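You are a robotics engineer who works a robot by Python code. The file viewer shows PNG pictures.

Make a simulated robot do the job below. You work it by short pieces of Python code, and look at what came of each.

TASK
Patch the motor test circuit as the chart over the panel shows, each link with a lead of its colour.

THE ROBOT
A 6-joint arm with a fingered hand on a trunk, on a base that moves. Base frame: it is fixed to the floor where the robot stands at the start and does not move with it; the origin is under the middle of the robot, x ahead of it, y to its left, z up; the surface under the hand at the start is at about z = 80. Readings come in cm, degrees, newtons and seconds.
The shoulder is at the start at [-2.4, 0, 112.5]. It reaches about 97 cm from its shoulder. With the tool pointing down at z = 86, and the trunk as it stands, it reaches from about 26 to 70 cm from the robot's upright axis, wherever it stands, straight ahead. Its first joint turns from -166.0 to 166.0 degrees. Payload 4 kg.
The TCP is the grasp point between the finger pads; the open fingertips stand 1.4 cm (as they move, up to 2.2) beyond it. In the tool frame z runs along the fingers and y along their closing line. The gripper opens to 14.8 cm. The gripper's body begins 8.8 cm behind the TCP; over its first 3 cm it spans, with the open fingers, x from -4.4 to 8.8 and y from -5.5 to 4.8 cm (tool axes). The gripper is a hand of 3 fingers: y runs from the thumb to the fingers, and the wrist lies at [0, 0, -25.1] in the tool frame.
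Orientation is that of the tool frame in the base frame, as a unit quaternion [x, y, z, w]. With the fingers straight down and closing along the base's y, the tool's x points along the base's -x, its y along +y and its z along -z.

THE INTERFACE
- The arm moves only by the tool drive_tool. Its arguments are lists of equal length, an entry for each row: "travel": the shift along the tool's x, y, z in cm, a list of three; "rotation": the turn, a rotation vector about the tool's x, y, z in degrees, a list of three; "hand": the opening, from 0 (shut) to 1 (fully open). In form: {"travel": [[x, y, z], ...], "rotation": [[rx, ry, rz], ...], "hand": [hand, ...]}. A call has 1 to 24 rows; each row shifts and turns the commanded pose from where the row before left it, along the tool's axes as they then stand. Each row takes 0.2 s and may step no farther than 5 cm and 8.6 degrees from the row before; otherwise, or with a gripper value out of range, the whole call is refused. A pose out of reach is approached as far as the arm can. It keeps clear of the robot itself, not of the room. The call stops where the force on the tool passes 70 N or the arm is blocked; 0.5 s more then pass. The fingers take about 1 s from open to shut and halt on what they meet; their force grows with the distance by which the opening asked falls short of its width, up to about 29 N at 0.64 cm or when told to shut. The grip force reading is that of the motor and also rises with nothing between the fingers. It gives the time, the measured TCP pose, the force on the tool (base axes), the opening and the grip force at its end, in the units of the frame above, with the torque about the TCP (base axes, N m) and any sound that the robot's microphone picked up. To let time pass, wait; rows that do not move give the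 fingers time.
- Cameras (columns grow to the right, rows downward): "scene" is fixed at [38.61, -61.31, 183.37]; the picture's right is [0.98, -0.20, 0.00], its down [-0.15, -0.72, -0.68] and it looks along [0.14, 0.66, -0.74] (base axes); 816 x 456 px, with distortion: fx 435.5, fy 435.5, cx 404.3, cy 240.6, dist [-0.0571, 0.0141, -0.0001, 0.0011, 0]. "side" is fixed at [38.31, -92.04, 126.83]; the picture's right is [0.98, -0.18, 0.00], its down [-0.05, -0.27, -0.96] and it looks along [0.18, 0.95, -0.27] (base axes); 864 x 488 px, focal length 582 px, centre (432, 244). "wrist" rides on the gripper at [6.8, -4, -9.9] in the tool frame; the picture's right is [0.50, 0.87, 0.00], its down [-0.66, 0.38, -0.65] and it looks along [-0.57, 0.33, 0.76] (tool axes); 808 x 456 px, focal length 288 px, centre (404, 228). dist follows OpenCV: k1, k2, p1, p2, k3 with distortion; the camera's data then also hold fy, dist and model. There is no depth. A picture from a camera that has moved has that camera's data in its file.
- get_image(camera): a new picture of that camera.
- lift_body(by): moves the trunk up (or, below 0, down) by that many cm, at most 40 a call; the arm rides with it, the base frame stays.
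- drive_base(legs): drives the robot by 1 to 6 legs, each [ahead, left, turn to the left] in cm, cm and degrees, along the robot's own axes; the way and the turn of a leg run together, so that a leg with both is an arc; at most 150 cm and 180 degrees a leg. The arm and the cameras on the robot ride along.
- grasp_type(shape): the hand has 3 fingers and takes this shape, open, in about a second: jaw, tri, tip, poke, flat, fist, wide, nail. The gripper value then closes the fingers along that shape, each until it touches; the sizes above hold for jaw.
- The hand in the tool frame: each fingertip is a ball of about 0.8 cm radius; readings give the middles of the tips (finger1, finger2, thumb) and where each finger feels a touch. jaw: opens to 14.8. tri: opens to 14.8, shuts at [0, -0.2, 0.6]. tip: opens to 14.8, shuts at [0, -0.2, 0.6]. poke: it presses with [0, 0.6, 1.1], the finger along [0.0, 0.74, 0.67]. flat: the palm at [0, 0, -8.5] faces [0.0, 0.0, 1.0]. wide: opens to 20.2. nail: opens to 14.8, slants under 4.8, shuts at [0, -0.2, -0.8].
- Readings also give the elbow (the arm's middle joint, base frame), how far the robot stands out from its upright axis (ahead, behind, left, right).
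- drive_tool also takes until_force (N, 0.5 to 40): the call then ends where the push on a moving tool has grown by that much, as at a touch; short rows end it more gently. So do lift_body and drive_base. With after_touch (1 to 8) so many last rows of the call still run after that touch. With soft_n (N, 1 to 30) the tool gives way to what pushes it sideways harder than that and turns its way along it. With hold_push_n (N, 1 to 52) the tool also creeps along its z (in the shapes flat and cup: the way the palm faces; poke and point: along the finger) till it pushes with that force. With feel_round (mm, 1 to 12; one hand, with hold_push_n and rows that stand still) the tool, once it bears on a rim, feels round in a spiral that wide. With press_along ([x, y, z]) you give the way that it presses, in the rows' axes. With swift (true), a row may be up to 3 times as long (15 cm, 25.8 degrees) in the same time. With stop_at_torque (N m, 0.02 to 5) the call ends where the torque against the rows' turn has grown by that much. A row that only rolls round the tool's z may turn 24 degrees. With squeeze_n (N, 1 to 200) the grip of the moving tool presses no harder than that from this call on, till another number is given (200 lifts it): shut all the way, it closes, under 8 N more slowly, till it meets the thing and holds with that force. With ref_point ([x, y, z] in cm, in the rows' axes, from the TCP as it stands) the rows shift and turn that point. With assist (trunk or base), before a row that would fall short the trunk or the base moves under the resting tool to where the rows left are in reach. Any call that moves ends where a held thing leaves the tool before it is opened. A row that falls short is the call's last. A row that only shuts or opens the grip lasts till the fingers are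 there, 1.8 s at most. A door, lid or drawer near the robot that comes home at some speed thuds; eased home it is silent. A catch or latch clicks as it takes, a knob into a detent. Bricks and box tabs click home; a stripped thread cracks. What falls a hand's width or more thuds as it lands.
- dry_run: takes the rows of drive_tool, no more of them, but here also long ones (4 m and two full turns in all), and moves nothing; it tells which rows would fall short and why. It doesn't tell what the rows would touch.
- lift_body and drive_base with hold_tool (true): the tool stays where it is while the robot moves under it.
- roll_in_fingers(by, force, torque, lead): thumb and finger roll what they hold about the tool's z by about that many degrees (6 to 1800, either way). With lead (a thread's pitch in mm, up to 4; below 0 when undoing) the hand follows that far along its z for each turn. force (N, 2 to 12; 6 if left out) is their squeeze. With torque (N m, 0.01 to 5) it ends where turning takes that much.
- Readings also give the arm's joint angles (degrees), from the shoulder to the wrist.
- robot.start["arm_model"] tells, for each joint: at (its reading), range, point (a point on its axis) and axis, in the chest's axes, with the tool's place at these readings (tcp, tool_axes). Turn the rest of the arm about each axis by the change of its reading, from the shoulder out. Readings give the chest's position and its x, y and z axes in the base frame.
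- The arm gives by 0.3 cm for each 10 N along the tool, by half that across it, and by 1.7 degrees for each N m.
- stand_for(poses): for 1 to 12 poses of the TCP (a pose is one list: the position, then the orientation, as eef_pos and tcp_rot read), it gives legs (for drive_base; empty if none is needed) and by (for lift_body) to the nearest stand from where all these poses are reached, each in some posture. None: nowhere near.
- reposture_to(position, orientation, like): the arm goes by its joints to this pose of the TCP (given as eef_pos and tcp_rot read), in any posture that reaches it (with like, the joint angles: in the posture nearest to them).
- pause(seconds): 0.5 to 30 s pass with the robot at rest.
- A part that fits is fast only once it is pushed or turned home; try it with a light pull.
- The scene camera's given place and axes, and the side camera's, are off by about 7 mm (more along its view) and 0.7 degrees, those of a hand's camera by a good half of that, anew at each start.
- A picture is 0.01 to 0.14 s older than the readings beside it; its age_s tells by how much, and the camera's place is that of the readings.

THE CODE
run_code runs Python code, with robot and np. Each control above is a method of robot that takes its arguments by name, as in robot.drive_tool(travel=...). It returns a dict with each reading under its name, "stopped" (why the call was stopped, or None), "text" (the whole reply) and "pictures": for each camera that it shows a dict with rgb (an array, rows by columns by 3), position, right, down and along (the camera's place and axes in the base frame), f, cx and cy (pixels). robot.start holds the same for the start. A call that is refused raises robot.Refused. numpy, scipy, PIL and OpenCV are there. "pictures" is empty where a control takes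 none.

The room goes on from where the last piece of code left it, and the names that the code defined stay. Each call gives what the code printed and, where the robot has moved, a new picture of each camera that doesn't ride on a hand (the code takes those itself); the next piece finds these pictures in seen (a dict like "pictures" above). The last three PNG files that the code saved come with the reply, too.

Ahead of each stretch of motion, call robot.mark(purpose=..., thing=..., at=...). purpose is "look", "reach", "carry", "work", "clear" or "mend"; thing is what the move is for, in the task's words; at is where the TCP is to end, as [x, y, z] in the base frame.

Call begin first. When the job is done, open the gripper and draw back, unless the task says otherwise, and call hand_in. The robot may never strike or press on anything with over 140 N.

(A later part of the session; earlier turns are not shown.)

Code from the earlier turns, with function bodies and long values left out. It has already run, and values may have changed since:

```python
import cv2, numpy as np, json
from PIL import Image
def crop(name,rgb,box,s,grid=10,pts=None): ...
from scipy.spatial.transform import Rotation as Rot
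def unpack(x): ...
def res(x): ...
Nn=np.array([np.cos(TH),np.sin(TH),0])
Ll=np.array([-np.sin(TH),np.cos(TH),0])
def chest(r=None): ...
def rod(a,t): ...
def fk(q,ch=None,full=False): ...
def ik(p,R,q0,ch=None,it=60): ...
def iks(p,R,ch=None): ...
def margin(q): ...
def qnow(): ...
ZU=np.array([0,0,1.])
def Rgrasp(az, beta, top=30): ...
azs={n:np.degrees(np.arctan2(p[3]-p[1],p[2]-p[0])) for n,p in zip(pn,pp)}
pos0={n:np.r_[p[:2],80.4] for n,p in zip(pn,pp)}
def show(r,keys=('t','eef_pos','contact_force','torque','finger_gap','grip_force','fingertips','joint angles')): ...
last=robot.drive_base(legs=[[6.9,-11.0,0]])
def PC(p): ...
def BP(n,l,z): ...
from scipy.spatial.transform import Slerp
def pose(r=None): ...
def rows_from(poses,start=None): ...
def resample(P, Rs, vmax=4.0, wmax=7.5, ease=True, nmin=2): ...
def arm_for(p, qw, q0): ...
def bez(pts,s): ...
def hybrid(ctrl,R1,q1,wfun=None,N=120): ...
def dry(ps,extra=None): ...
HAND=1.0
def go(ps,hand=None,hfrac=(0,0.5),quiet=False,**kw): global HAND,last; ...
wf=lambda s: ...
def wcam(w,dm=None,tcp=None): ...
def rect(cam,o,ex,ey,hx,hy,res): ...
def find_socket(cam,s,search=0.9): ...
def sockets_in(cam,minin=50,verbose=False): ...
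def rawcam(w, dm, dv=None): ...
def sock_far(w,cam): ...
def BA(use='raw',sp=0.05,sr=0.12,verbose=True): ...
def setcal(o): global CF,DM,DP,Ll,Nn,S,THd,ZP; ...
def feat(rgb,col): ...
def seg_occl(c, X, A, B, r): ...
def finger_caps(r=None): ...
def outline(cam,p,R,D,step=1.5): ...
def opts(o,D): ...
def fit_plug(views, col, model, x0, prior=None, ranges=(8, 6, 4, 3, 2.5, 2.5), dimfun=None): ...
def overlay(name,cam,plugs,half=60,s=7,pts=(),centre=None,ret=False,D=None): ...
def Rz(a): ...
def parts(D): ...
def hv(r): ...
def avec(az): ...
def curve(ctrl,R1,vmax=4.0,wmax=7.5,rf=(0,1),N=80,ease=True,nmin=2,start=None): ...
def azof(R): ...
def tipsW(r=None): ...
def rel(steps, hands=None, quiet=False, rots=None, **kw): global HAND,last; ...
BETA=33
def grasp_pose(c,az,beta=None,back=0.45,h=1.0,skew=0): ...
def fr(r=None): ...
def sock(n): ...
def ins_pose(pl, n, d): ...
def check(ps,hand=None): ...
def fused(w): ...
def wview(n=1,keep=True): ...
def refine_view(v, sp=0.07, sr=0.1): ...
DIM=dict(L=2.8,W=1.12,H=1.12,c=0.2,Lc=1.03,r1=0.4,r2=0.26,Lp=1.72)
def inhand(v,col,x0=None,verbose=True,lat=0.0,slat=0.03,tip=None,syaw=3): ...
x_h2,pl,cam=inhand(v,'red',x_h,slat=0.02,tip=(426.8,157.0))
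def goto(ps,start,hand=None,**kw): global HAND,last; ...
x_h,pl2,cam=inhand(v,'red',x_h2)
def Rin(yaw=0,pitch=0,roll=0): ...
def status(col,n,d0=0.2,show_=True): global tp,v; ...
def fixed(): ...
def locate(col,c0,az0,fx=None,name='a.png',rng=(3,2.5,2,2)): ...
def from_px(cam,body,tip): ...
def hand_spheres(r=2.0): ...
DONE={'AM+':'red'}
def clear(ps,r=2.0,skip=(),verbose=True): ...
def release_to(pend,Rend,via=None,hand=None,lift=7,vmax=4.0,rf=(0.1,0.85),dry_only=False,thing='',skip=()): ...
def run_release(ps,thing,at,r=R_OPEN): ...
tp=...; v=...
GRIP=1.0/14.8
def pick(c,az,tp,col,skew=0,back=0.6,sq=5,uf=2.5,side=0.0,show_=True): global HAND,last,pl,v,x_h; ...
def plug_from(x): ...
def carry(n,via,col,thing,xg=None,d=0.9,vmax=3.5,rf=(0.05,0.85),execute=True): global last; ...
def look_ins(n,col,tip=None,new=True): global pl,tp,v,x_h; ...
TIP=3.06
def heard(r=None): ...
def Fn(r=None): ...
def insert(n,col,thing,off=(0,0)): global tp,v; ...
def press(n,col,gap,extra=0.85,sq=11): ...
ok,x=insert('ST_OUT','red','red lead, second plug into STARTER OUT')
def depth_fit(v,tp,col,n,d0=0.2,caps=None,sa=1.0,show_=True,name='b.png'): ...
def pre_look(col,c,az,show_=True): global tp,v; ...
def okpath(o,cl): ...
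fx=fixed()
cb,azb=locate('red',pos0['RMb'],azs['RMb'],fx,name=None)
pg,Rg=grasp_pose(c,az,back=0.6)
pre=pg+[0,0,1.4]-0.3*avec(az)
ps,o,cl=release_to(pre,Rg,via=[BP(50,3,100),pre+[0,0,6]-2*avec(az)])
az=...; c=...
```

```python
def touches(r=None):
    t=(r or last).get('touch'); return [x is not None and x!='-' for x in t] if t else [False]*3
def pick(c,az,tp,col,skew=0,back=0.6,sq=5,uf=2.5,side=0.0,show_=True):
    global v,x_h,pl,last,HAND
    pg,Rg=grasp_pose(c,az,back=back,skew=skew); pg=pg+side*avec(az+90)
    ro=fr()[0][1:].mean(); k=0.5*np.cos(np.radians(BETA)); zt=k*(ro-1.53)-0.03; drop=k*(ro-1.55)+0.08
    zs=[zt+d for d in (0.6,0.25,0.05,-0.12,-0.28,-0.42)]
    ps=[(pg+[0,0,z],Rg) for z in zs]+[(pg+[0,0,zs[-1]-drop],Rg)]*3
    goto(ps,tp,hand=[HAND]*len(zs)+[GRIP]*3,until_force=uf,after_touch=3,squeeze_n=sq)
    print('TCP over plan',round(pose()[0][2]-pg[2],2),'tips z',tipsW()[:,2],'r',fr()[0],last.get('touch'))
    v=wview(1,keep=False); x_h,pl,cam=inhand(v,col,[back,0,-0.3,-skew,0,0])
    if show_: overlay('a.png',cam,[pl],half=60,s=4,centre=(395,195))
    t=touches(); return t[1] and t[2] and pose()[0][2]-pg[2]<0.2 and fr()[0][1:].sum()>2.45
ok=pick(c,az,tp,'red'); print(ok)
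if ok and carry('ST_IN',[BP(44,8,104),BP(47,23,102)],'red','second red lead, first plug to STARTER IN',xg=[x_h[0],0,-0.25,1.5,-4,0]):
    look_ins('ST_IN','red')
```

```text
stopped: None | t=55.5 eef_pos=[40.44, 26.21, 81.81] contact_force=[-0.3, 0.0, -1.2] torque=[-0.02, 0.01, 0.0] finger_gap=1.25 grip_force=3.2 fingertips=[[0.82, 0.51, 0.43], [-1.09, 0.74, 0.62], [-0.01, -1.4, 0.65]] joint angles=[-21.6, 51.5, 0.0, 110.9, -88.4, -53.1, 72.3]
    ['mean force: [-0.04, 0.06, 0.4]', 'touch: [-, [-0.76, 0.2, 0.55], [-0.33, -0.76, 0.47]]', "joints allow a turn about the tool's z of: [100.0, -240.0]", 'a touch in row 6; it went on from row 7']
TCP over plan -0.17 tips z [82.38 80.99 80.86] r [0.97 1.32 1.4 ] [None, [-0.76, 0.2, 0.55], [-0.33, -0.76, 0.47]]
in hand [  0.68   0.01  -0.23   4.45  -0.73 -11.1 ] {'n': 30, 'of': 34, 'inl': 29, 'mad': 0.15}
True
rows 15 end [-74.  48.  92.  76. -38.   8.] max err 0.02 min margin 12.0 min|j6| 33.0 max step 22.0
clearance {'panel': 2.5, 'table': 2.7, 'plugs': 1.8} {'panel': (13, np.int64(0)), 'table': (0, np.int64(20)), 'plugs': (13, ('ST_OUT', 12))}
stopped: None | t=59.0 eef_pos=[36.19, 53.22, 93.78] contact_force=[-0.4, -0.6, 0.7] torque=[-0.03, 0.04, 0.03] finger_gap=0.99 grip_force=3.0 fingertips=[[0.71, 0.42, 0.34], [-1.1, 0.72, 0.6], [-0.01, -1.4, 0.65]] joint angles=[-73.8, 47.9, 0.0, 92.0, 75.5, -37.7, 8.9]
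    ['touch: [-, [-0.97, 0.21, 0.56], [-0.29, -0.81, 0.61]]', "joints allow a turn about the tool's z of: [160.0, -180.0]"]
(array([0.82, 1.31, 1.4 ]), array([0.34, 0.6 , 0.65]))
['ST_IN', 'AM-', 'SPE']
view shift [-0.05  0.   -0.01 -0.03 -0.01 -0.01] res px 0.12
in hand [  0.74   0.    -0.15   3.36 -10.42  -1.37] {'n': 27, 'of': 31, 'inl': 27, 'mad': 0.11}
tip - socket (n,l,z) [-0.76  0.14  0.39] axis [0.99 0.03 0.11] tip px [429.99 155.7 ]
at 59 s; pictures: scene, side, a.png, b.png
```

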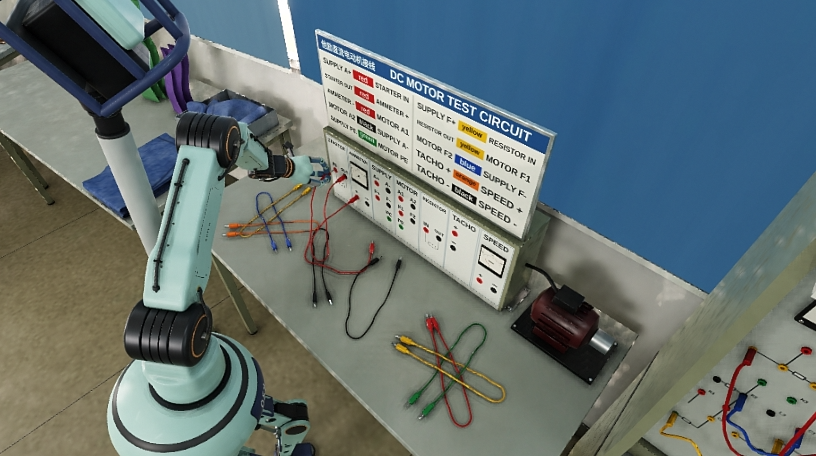

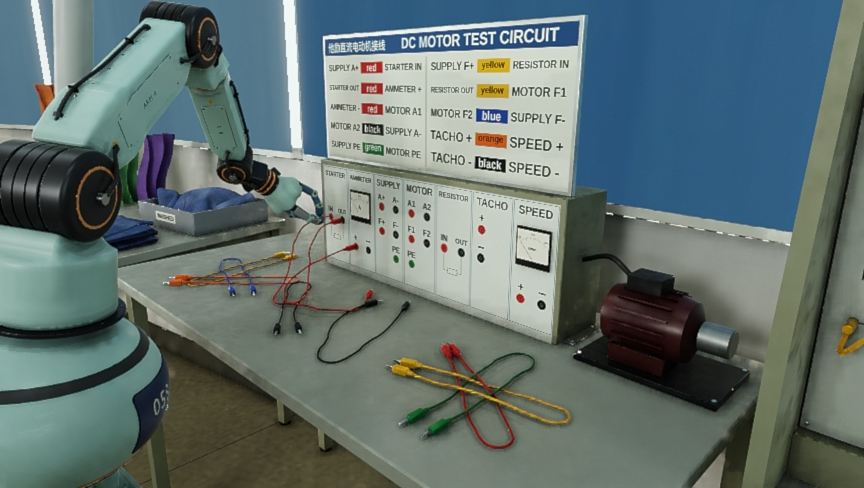

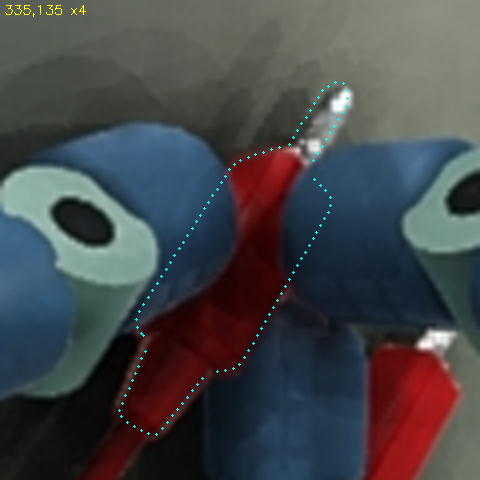

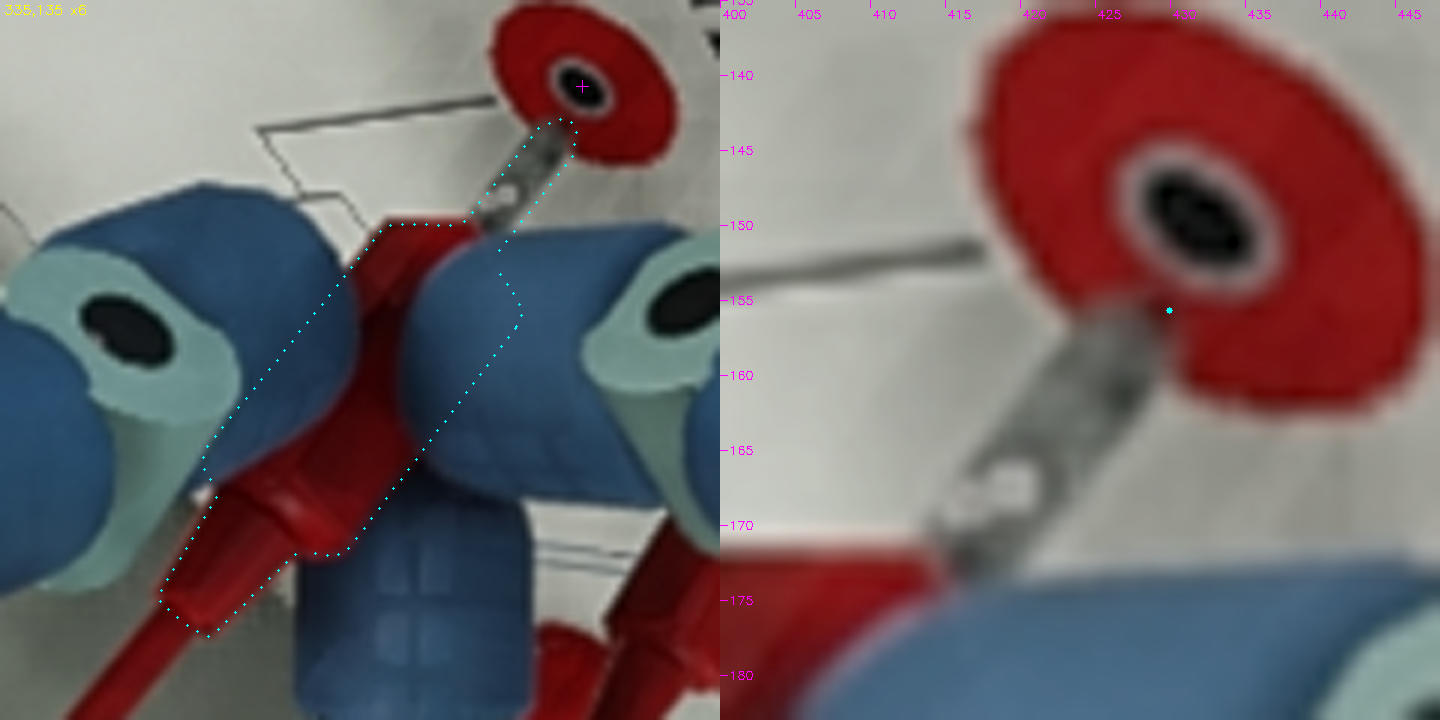

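```python
def insert(n,col,thing,off=(0,0)):
    global v,tp
    o_=off[0]*Ll+off[1]*ZU; P=lambda d:(ins_pose(pl,n,d)[0]+o_,ins_pose(pl,n,d)[1])
    robot.mark(purpose='work',thing=thing,at=P(-1.6)[0].tolist())
    ps=[P(d) for d in (0.5,0.2,-0.1,-0.35,-0.6)]
    ang=np.degrees(Rot.from_matrix(tp[1].T@ps[0][1]).magnitude())
    if ang>6:
        Rm=Slerp([0,1],Rot.from_matrix([tp[1],ps[0][1]]))(0.5).as_matrix(); t=pl[0]+TIP*pl[1][:,0]
        ps=[((tp[0]+tp[1]@t+ps[0][0]+ps[0][1]@t)/2-Rm@t,Rm)]+ps
    goto(ps,tp,until_force=3.5)
    v=wview(1,keep=False); v['sock']=sockets_in(wcam(v),minin=42); tp=refine_view(v)
    x,info=None,None
    x=depth_fit(v,tp,col,n,1.1,sa=3)
    ok=abs(x[4])<0.07 and abs(x[5])<0.07 and abs(x[1])<4 and abs(x[2])<4 and x[0]<1.35
    print('entered' if ok else 'NOT SURE',Fn())
    return ok,x
look_ins('ST_IN','red',tip=(429.6,155.3),new=False)
ok,x=insert('ST_IN','red','second red lead, first plug into STARTER IN')
if ok: press('ST_IN','red',x[0])
fx=fixed(); crop('a.png',fx[0]['rgb'],(290,220,420,345),7); crop('c.png',fx[1]['rgb'],(270,265,430,370),7)
```

```text
in hand [  0.74   0.    -0.17   3.95 -10.78  -3.26] {'n': 27, 'of': 30, 'inl': 27, 'mad': 0.14}
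tip - socket (n,l,z) [-0.76  0.17  0.39] axis [0.99 0.04 0.12] tip px [429.65 155.37]
stopped: None | t=60.6 eef_pos=[37.4, 54.04, 93.97] contact_force=[-2.6, -1.0, 0.6] torque=[-0.04, 0.02, 0.03] finger_gap=1.1 grip_force=3.4 fingertips=[[0.82, 0.34, 0.37], [-1.1, 0.72, 0.6], [-0.01, -1.4, 0.65]] joint angles=[-72.7, 48.8, 0.0, 83.8, 96.9, -35.0, -12.0]
    ['touch: [-, [-0.91, 0.19, 0.56], [-0.35, -0.83, 0.65]]', "joints allow a turn about the tool's z of: [180.0, -160.0]"]
gap, yaw, pitch, roll, dl, dz [ 1.15  0.18  2.41 -3.9   0.01  0.01] {'n': 30, 'of': 33, 'inl': 29, 'mad': 0.11}
entered [-2.71  0.65  0.6 ]
stopped: None | t=62.5 eef_pos=[38.76, 54.91, 94.13] contact_force=[-8.3, -5.3, -0.4] torque=[-0.04, 0.05, -0.01] finger_gap=1.06 grip_force=5.4 fingertips=[[0.18, 0.14, -0.01], [-1.1, 0.72, 0.6], [0.02, -1.35, 0.67]] joint angles=[-71.7, 50.3, 0.0, 80.2, 99.7, -34.5, -16.2]
    ['touch: [[2.37, 1.32, -0.41], [-0.75, 0.24, 0.51], [-0.27, -0.78, 0.56]]', "joints allow a turn about the tool's z of: [190.0, -150.0]"]
push [-9.84  0.34 -0.4 ] snap False
TCP-socket [-1.51  0.05  1.52] F(n,l,z) [-9.84  0.34 -0.4 ] r [0.23 1.31 1.35]
gap, yaw, pitch, roll, dl, dz [ 0.49  0.97  0.68 -5.01 -0.02  0.01] {'n': 40, 'of': 41, 'inl': 37, 'mad': 0.24}
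at 63 s; pictures: scene, side, b.png, a.png, c.png
```

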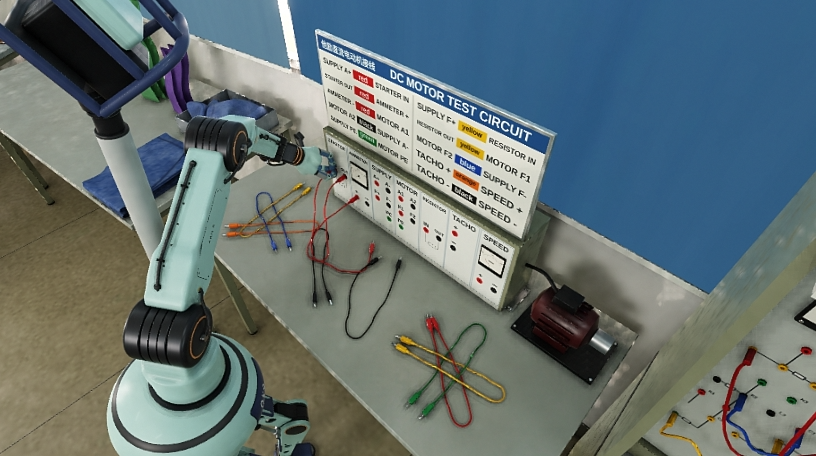

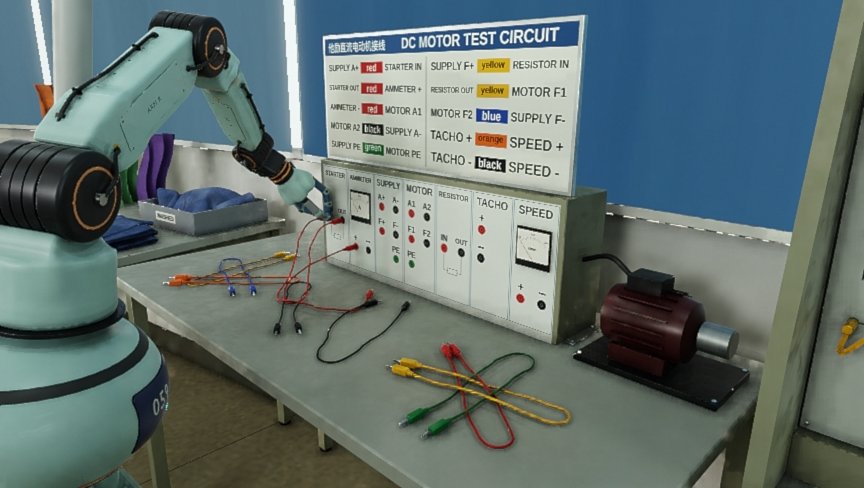

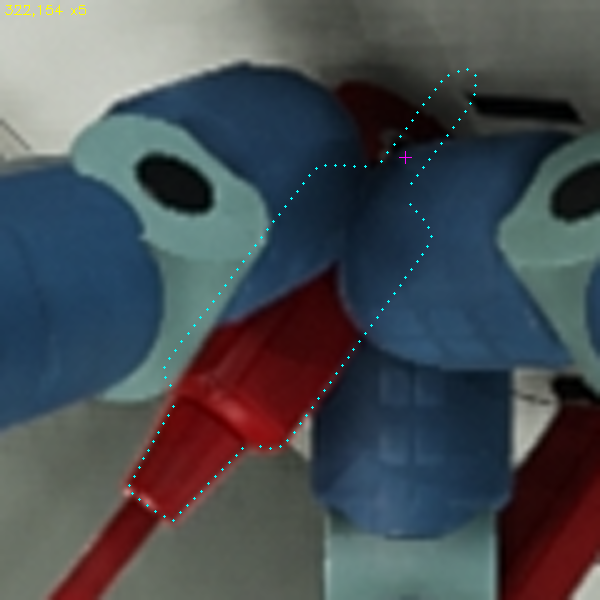

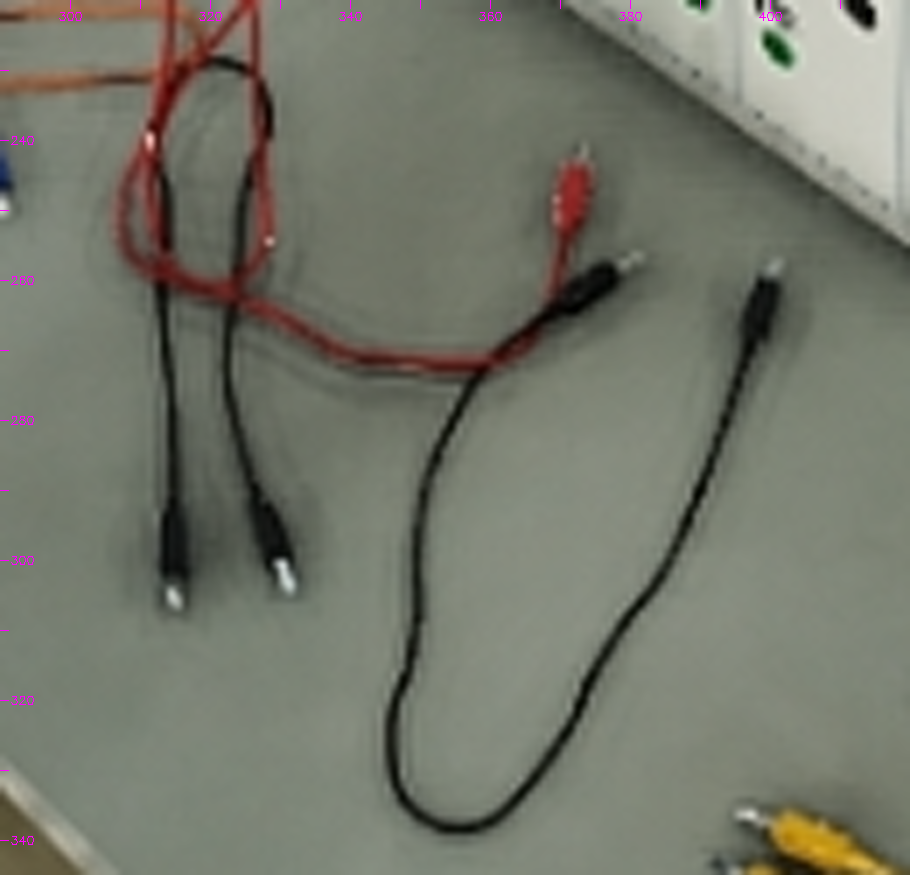

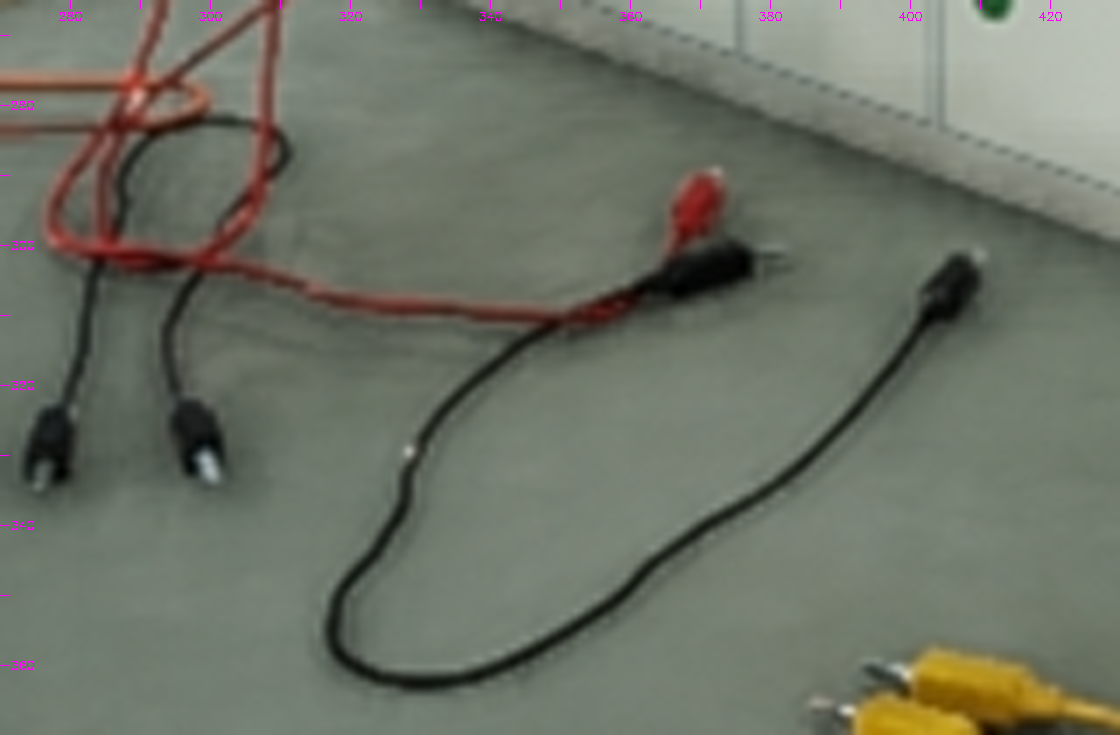

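```python
GRIP2=0.6/14.8
robot.mark(purpose='mend',thing='second red lead, first plug into STARTER IN',at=(pose()[0]-0.6*Nn).tolist())
rel([-0.3*Nn,-0.9*Nn,[0,0,0],[0,0,0],[0,0,0]],[2.1/14.8]*3+[GRIP2]*2,squeeze_n=11)
x=status('red','ST_IN',0.5)
def press(n,col,gap,extra=0.8,sq=11):
    L=gap-0.12+extra; k=int(np.ceil(L/0.3))
    rel([L/k*Nn]*k,[GRIP2]*k,until_force=18,squeeze_n=sq); F=Fn(); snap=any('snap' in h for h in heard())
    print('push',F,'snap',snap)
    if not snap: status(col,n); return False
    rel([-0.5*Nn,-((-F[0]+4.0)/16.5-0.5)*Nn,[0,0,0],[0,0,0]],quiet=True); print('pull',Fn(),heard(),last['stopped'])
    x=status(col,n)
    good=Fn()[0]>1.0 and not heard()
    if good: DONE[n]=col
    print('HOLDS' if good else 'CHECK'); return good
if last['grip_force']>8 and 0.3<x[0]<0.9:
    robot.mark(purpose='work',thing='second red lead, first plug into STARTER IN',at=(pose()[0]+0.4*Nn).tolist())
    press('ST_IN','red',x[0])
```

```text
stopped: None | t=64.5 eef_pos=[38.07, 54.43, 94.07] contact_force=[-0.7, 0.4, -0.1] torque=[-0.01, 0.01, -0.04] finger_gap=1.16 grip_force=7.3 fingertips=[[0.26, 0.1, 0.0], [-1.09, 0.8, 0.47], [0.01, -1.38, 0.43]] joint angles=[-72.2, 49.5, 0.0, 82.3, 97.7, -34.8, -13.4]
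    ['mean force: [-0.32, -0.06, 0.07]', 'touch: [[-0.23, 0.24, 0.91], [-0.77, 0.29, 0.5], [-0.16, -0.82, 0.43]]', "joints allow a turn about the tool's z of: [180.0, -160.0]"]
TCP-socket [-2.44  0.01  1.41] F(n,l,z) [-0.35  0.73 -0.1 ] r [0.28 1.35 1.38]
gap, yaw, pitch, roll, dl, dz [ 0.65  1.33  0.81 -0.78  0.    0.01] {'n': 27, 'of': 34, 'inl': 27, 'mad': 0.17}
at 65 s; pictures: scene, side, b.png
```

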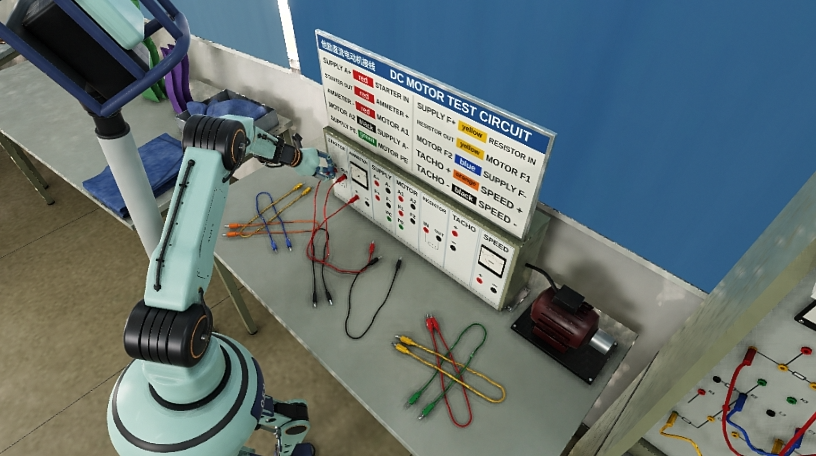

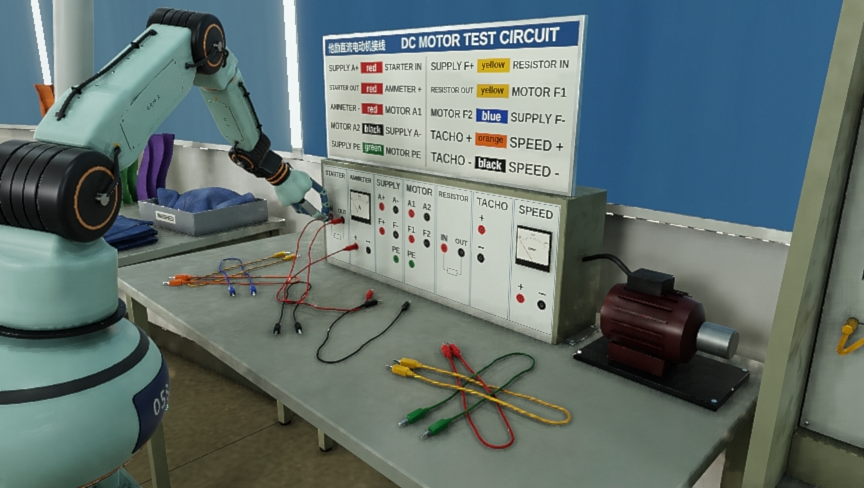

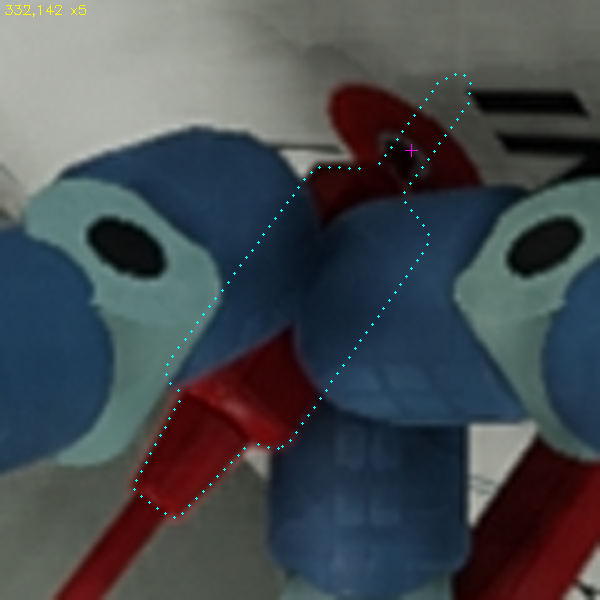

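```python
robot.mark(purpose='work',thing='second red lead, first plug into STARTER IN',at=(pose()[0]+0.5*Nn).tolist())
press('ST_IN','red',0.65,sq=14)
```

```text
stopped: None | t=65.9 eef_pos=[38.75, 54.92, 94.13] contact_force=[-10.7, -8.3, 0.3] torque=[-0.05, 0.04, 0.04] finger_gap=1.26 grip_force=14.3 fingertips=[[0.05, -0.03, -0.07], [-1.13, 0.55, 0.57], [0.01, -1.38, 0.43]] joint angles=[-71.7, 50.4, 0.0, 80.0, 100.0, -34.6, -16.5]
    ['touch: [[-0.12, -0.18, 0.68], [-0.99, 0.12, 0.42], [-0.24, -0.83, 0.53]]', "joints allow a turn about the tool's z of: [190.0, -150.0]", 'heard: snap']
push [-13.52  -0.77   0.3 ] snap True
pull [ 5.01  0.86 -0.24] [] None
TCP-socket [-1.86 -0.01  1.43] F(n,l,z) [5.53 0.44 0.1 ] r [0.17 1.32 1.38]
gap, yaw, pitch, roll, dl, dz [ 0.14  1.03  0.87 -7.18  0.    0.01] {'n': 21, 'of': 38, 'inl': 21, 'mad': 0.18}
HOLDS
at 67 s; pictures: scene, side, b.png
```

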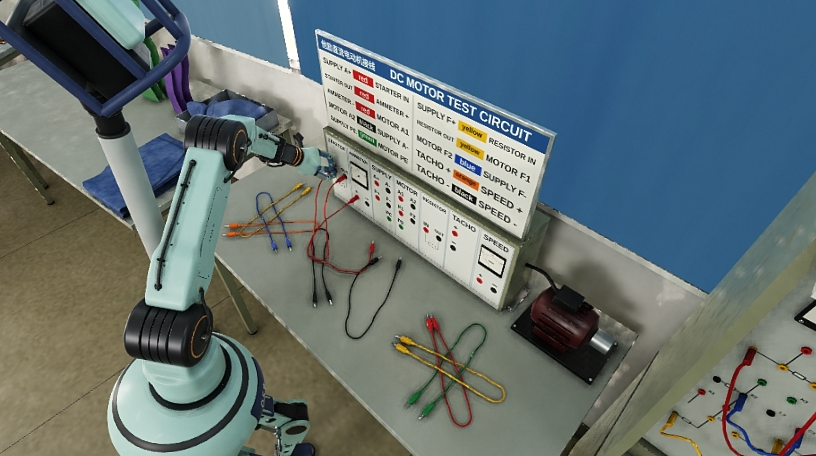

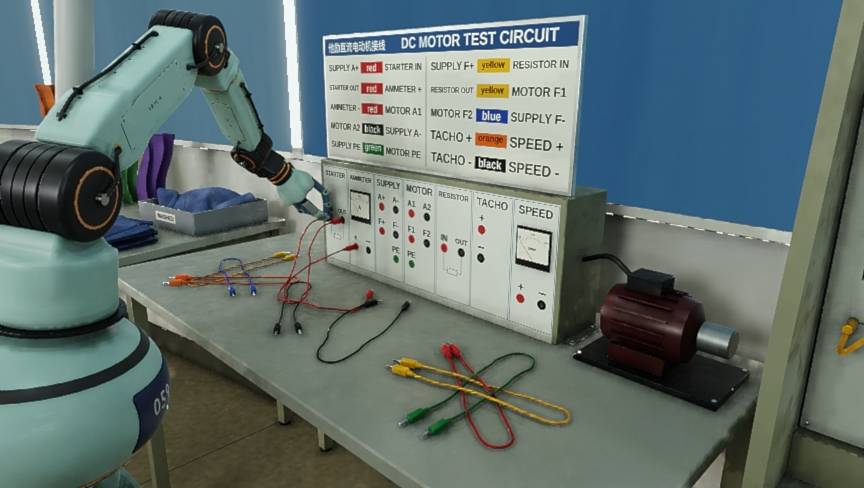

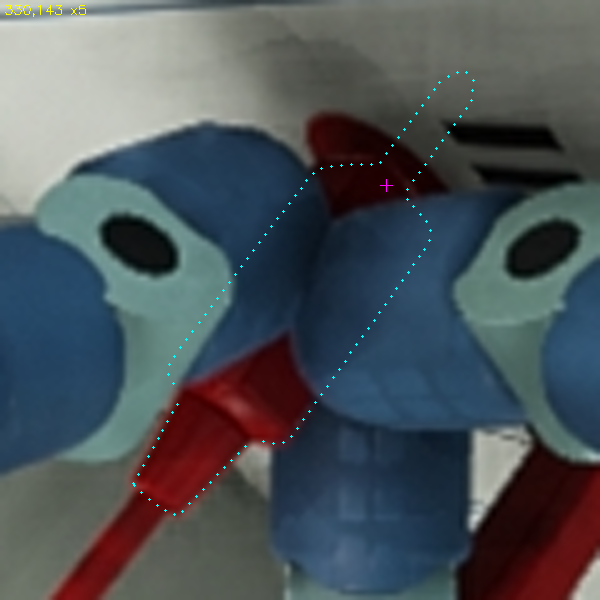

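```python
def press(n,col,gap,extra=0.8,sq=14):
    L=gap-0.12+extra; k=int(np.ceil(L/0.3))
    rel([L/k*Nn]*k,[GRIP2]*k,until_force=18,squeeze_n=sq); F=Fn(); snap=any('snap' in h for h in heard())
    print('push',F,'snap',snap)
    if not snap: status(col,n); return False
    rel([-0.5*Nn,-((-F[0]+3.5)/17.5-0.5)*Nn,[0,0,0],[0,0,0]],quiet=True); print('pull',Fn(),heard(),last['stopped'])
    x=status(col,n)
    good=Fn()[0]>1.0 and not heard()
    if good: DONE[n]=col
    print('HOLDS' if good else 'CHECK'); return good
def topview(fx,box=(18,66,-62,46),res=0.07,name='c.png',cams=(0,),grid=5):
    # the table seen from above (panel at the top), from the fixed cameras
    n0,n1,l0,l1=box; ims=[]
    for k in cams:
        im=rect(fx[k],BP((n0+n1)/2,(l0+l1)/2,80.45),-Ll,-Nn,(l1-l0)/2,(n1-n0)/2,res).copy()
        for l in range(int(np.ceil(l0/grid))*grid,int(l1),grid):
            X=int((l1-l)/res); cv2.putText(im,str(l),(X-8,im.shape[0]-4),0,0.4,(255,255,0),1)
            for n in range(int(np.ceil(n0/grid))*grid,int(n1),grid): cv2.circle(im,(X,int((n1-n)/res)),1,(255,255,0),-1)
        for n in range(int(np.ceil(n0/grid))*grid,int(n1),grid): cv2.putText(im,str(n),(2,int((n1-n)/res)+4),0,0.4,(255,255,0),1)
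        ims.append(im)
    Image.fromarray(np.vstack(ims)).save(name)
def near(pg,Rg,others,r=1.9):
    # least gap between the hand and other plugs lying on the table
    H=hand_spheres(r); X=pg+H[:,:3]@Rg.T; out=[]
    for c2,a2 in others:
        q=(X-c2)@Rz(a2); d=np.linalg.norm(np.maximum(np.abs(q)-[1.4,0.58,0.58],0),axis=1)-H[:,3]
        u=np.clip(q[:,0],-2.4,3.0); d2=np.linalg.norm(q-np.c_[u,0*u,0*u],axis=1)-H[:,3]-np.where(u<0,0.35,0.2)
        d=np.minimum(d,d2); out.append((round(d.min(),2),int(d.argmin())))
    return out
fx=fixed()
c,az=from_px('scene',(290+573/7,220+193/7),(290+585/7,220+147/7)); c,az=locate('red',c,az,fx)
ck,azk=from_px('scene',(290+590/7,220+283/7),(290+643/7,220+256/7)); ck,azk=locate('black',ck,azk,fx,name='b.png')
for b in (33,38,42):
    for sk in (0,-10):
        pg,Rg=grasp_pose(c,az,beta=b,back=0.6,skew=sk); print(b,sk,near(pg,Rg,[(ck,azk)]))
topview(fx)
```

```text
plug at [47.31 29.56 80.6 ] panel [55.73 -2.48 80.6 ] az 71.2 rel 36.7 {'n': 22, 'of': 23, 'inl': 22, 'mad': 0.19}
plug at [47.13 24.23 80.6 ] panel [52.55 -6.77 80.6 ] az 27.4 rel -7.1 {'n': 38, 'of': 39, 'inl': 37, 'mad': 0.21}
33 0 [(np.float64(-0.14), 14)]
33 -10 [(np.float64(-0.48), 14)]
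38 0 [(np.float64(0.08), 14)]
38 -10 [(np.float64(-0.28), 13)]
42 0 [(np.float64(0.27), 13)]
42 -10 [(np.float64(-0.15), 13)]
at 67 s; pictures: a.png, b.png, c.png
```

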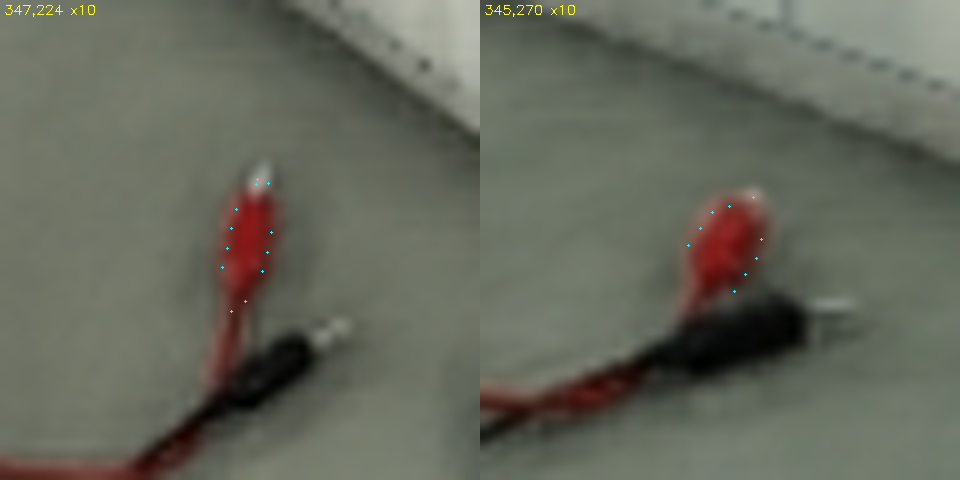

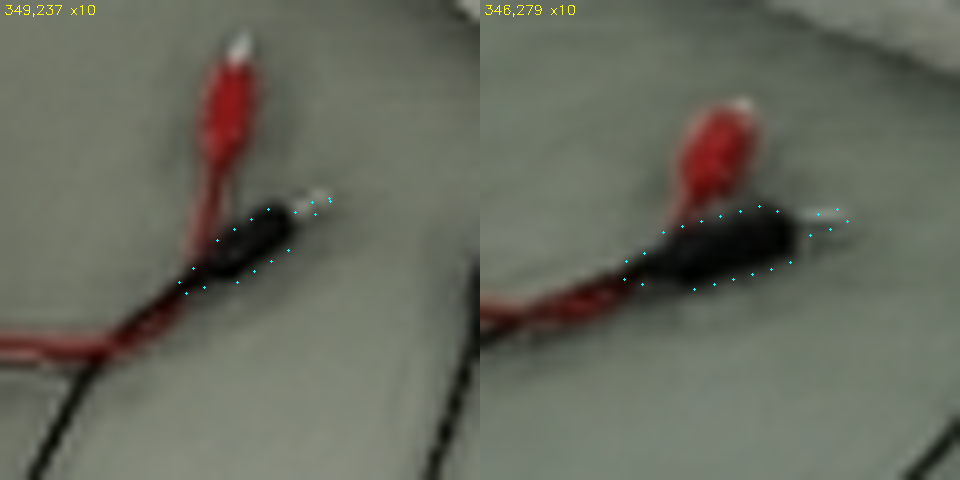

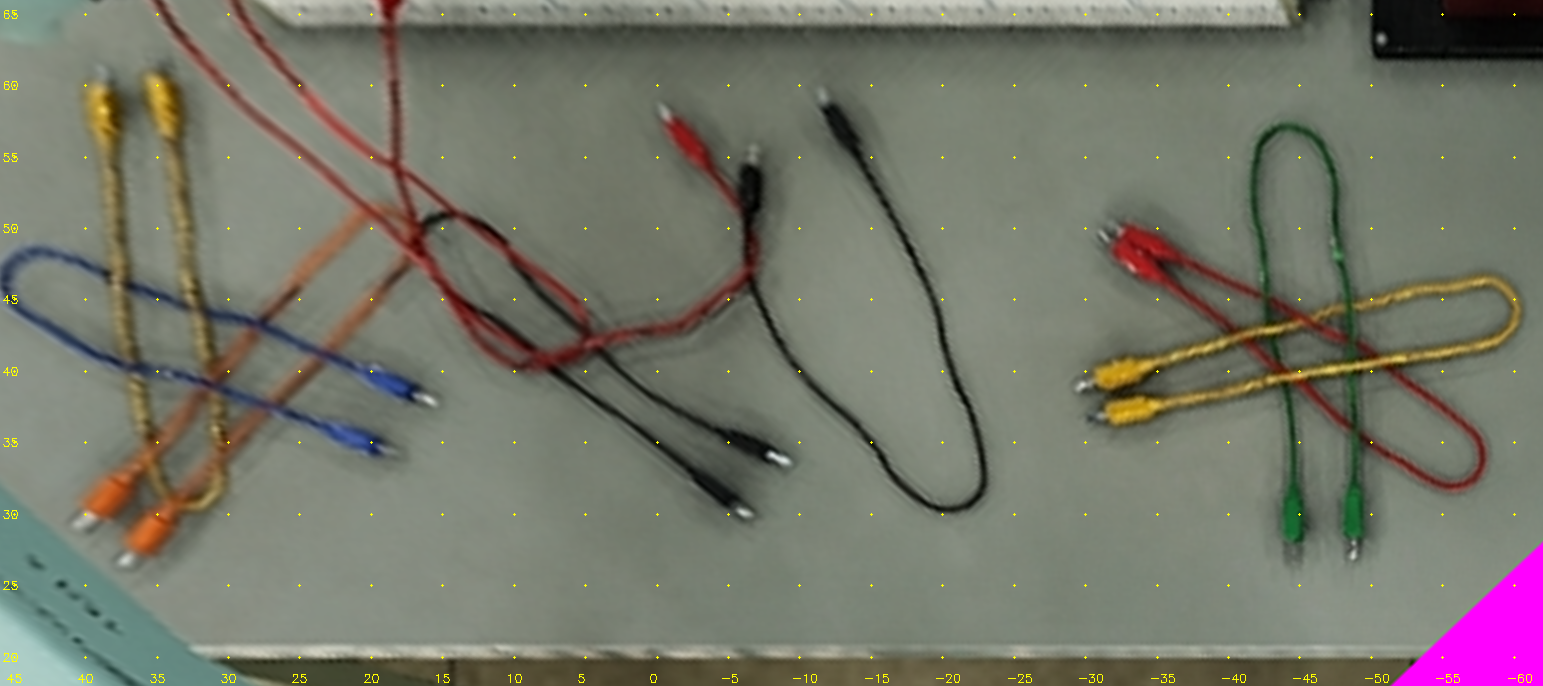

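```python
BETA=38; SK=5
pg,Rg=grasp_pose(c,az,back=0.65,skew=SK); print(near(pg,Rg,[(ck,azk)])); pre=pg+[0,0,1.4]-0.2*avec(az)
ps,o,cl=release_to(pre,Rg,via=[BP(50,5,103),pre+[0,0,8]-2*avec(az)])
if okpath(o,cl):
    run_release(ps,'second red lead, second plug',pg,r=1.9); c,az=pre_look('red',c,az)
```

```text
[(np.float64(0.14), 13)]
rows 13 end [-28.  47. 115. -56. -42.  70.] max err 0.02 min margin 20.0 min|j6| 22.0 max step 28.0
clearance {'panel': 3.9, 'table': 1.4, 'plugs': 3.3} {'panel': (0, np.int64(0)), 'table': (9, np.int64(10)), 'plugs': (0, ('ST_OUT', 10))}
stopped: None | t=71.1 eef_pos=[46.83, 28.68, 83.48] contact_force=[0.8, -0.2, 0.3] torque=[-0.04, -0.01, 0.03] finger_gap=2.41 grip_force=0.1 fingertips=[[1.74, 0.99, 0.59], [-1.61, 0.83, 0.55], [0.0, -1.93, 0.63]] joint angles=[-27.6, 46.5, 0.0, 115.1, -55.9, -42.3, 70.0]
    ["joints allow a turn about the tool's z of: [100.0, -240.0]"]
view shift [-0.01 -0.12 -0.01  0.08  0.03 -0.02] res px 0.09
wrist fit [47.37 29.97 74.07] {'n': 58, 'of': 59, 'inl': 58, 'mad': 0.11} moved by [0.06 0.4 ] 2.9
at 71 s; pictures: scene, side, b.png
```

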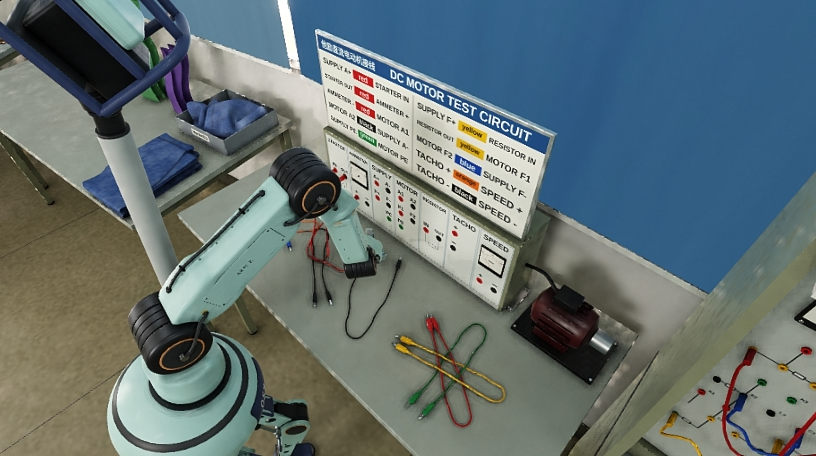

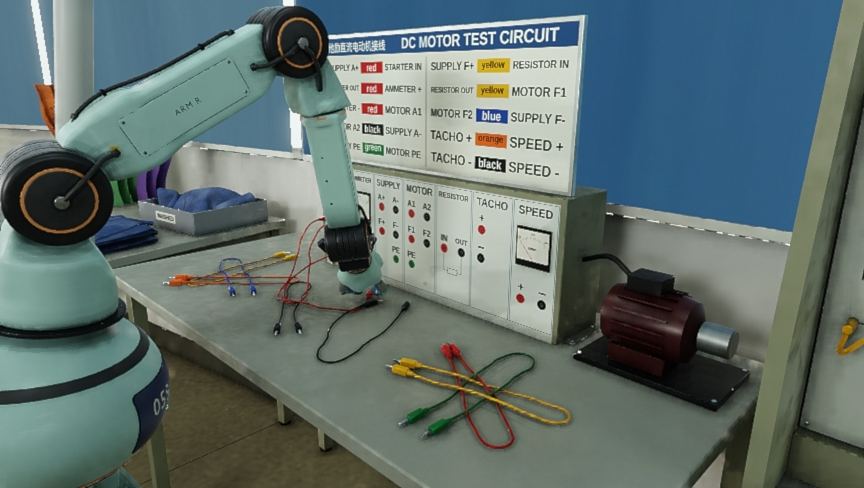

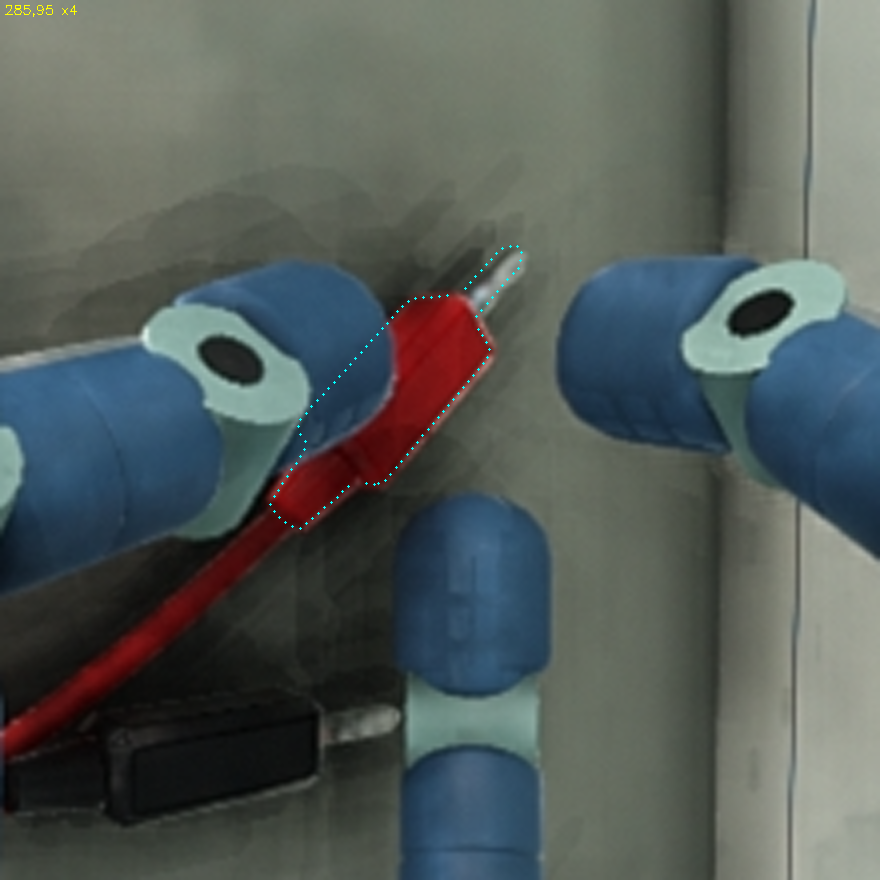

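```python
GRIP=0.85/14.8
ok=pick(c,az,tp,'red',skew=2,back=0.65,sq=5.5); print(ok)
if ok and carry('A+',[BP(50,3,100)],'red','second red lead, second plug to SUPPLY A+',xg=[x_h[0],0,-0.22,1.5,-5,0],vmax=2.5):
    look_ins('A+','red')
```

```text
stopped: None | t=74.0 eef_pos=[47.22, 29.3, 81.87] contact_force=[0.3, -0.2, -0.1] torque=[-0.05, 0.0, 0.02] finger_gap=1.19 grip_force=3.1 fingertips=[[0.66, 0.45, 0.42], [-1.18, 0.83, 0.61], [0.03, -1.34, 0.67]] joint angles=[-28.1, 49.1, 0.0, 112.8, -55.1, -42.0, 69.1]
    ['mean force: [0.2, -0.23, 0.48]', 'touch: [-, [-0.93, 0.29, 0.62], [-0.25, -0.79, 0.52]]', "joints allow a turn about the tool's z of: [100.0, -240.0]", 'a touch in row 5; it went on from row 7']
TCP over plan -0.12 tips z [82.24 81.02 80.95] r [0.8  1.44 1.34] [None, [-0.93, 0.29, 0.62], [-0.25, -0.79, 0.52]]
in hand [ 0.87  0.   -0.05 -3.74 -2.73 -1.06] {'n': 35, 'of': 38, 'inl': 34, 'mad': 0.1}
True
rows 12 end [-55.  28. 111.  65. -22.   7.] max err 0.01 min margin 19.0 min|j6| 22.0 max step 27.0
clearance {'panel': 2.5, 'table': 2.3, 'plugs': 13.0} {'panel': (10, np.int64(0)), 'table': (0, np.int64(20)), 'plugs': (10, ('ST_OUT', 25))}
stopped: None | t=76.9 eef_pos=[47.51, 36.61, 99.64] contact_force=[0.2, 0.9, -0.7] torque=[-0.01, -0.05, -0.02] finger_gap=1.05 grip_force=3.7 fingertips=[[0.67, 0.42, 0.4], [-1.18, 0.83, 0.61], [0.03, -1.34, 0.67]] joint angles=[-54.6, 27.8, 0.0, 111.1, 65.2, -22.0, 6.7]
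    ['touch: [[0.58, 0.3, 1.32], [-0.9, 0.32, 0.63], [-0.31, -0.81, 0.67]]', "joints allow a turn about the tool's z of: [160.0, -180.0]"]
(array([0.79, 1.44, 1.34]), array([0.4 , 0.61, 0.67]))
['AM+', 'AM-', 'A+', 'F+', 'F1', 'F2']
view shift [ 0.05  0.05  0.04  0.04 -0.02 -0.02] res px 0.24
in hand [  1.     0.    -0.04  -7.13  -2.34 -23.45] {'n': 40, 'of': 40, 'inl': 30, 'mad': 0.12}
tip - socket (n,l,z) [-0.75 -0.46  0.01] axis [ 0.99 -0.15 -0.05] tip px [437.08 160.91]
at 77 s; pictures: scene, side, a.png, b.png
```

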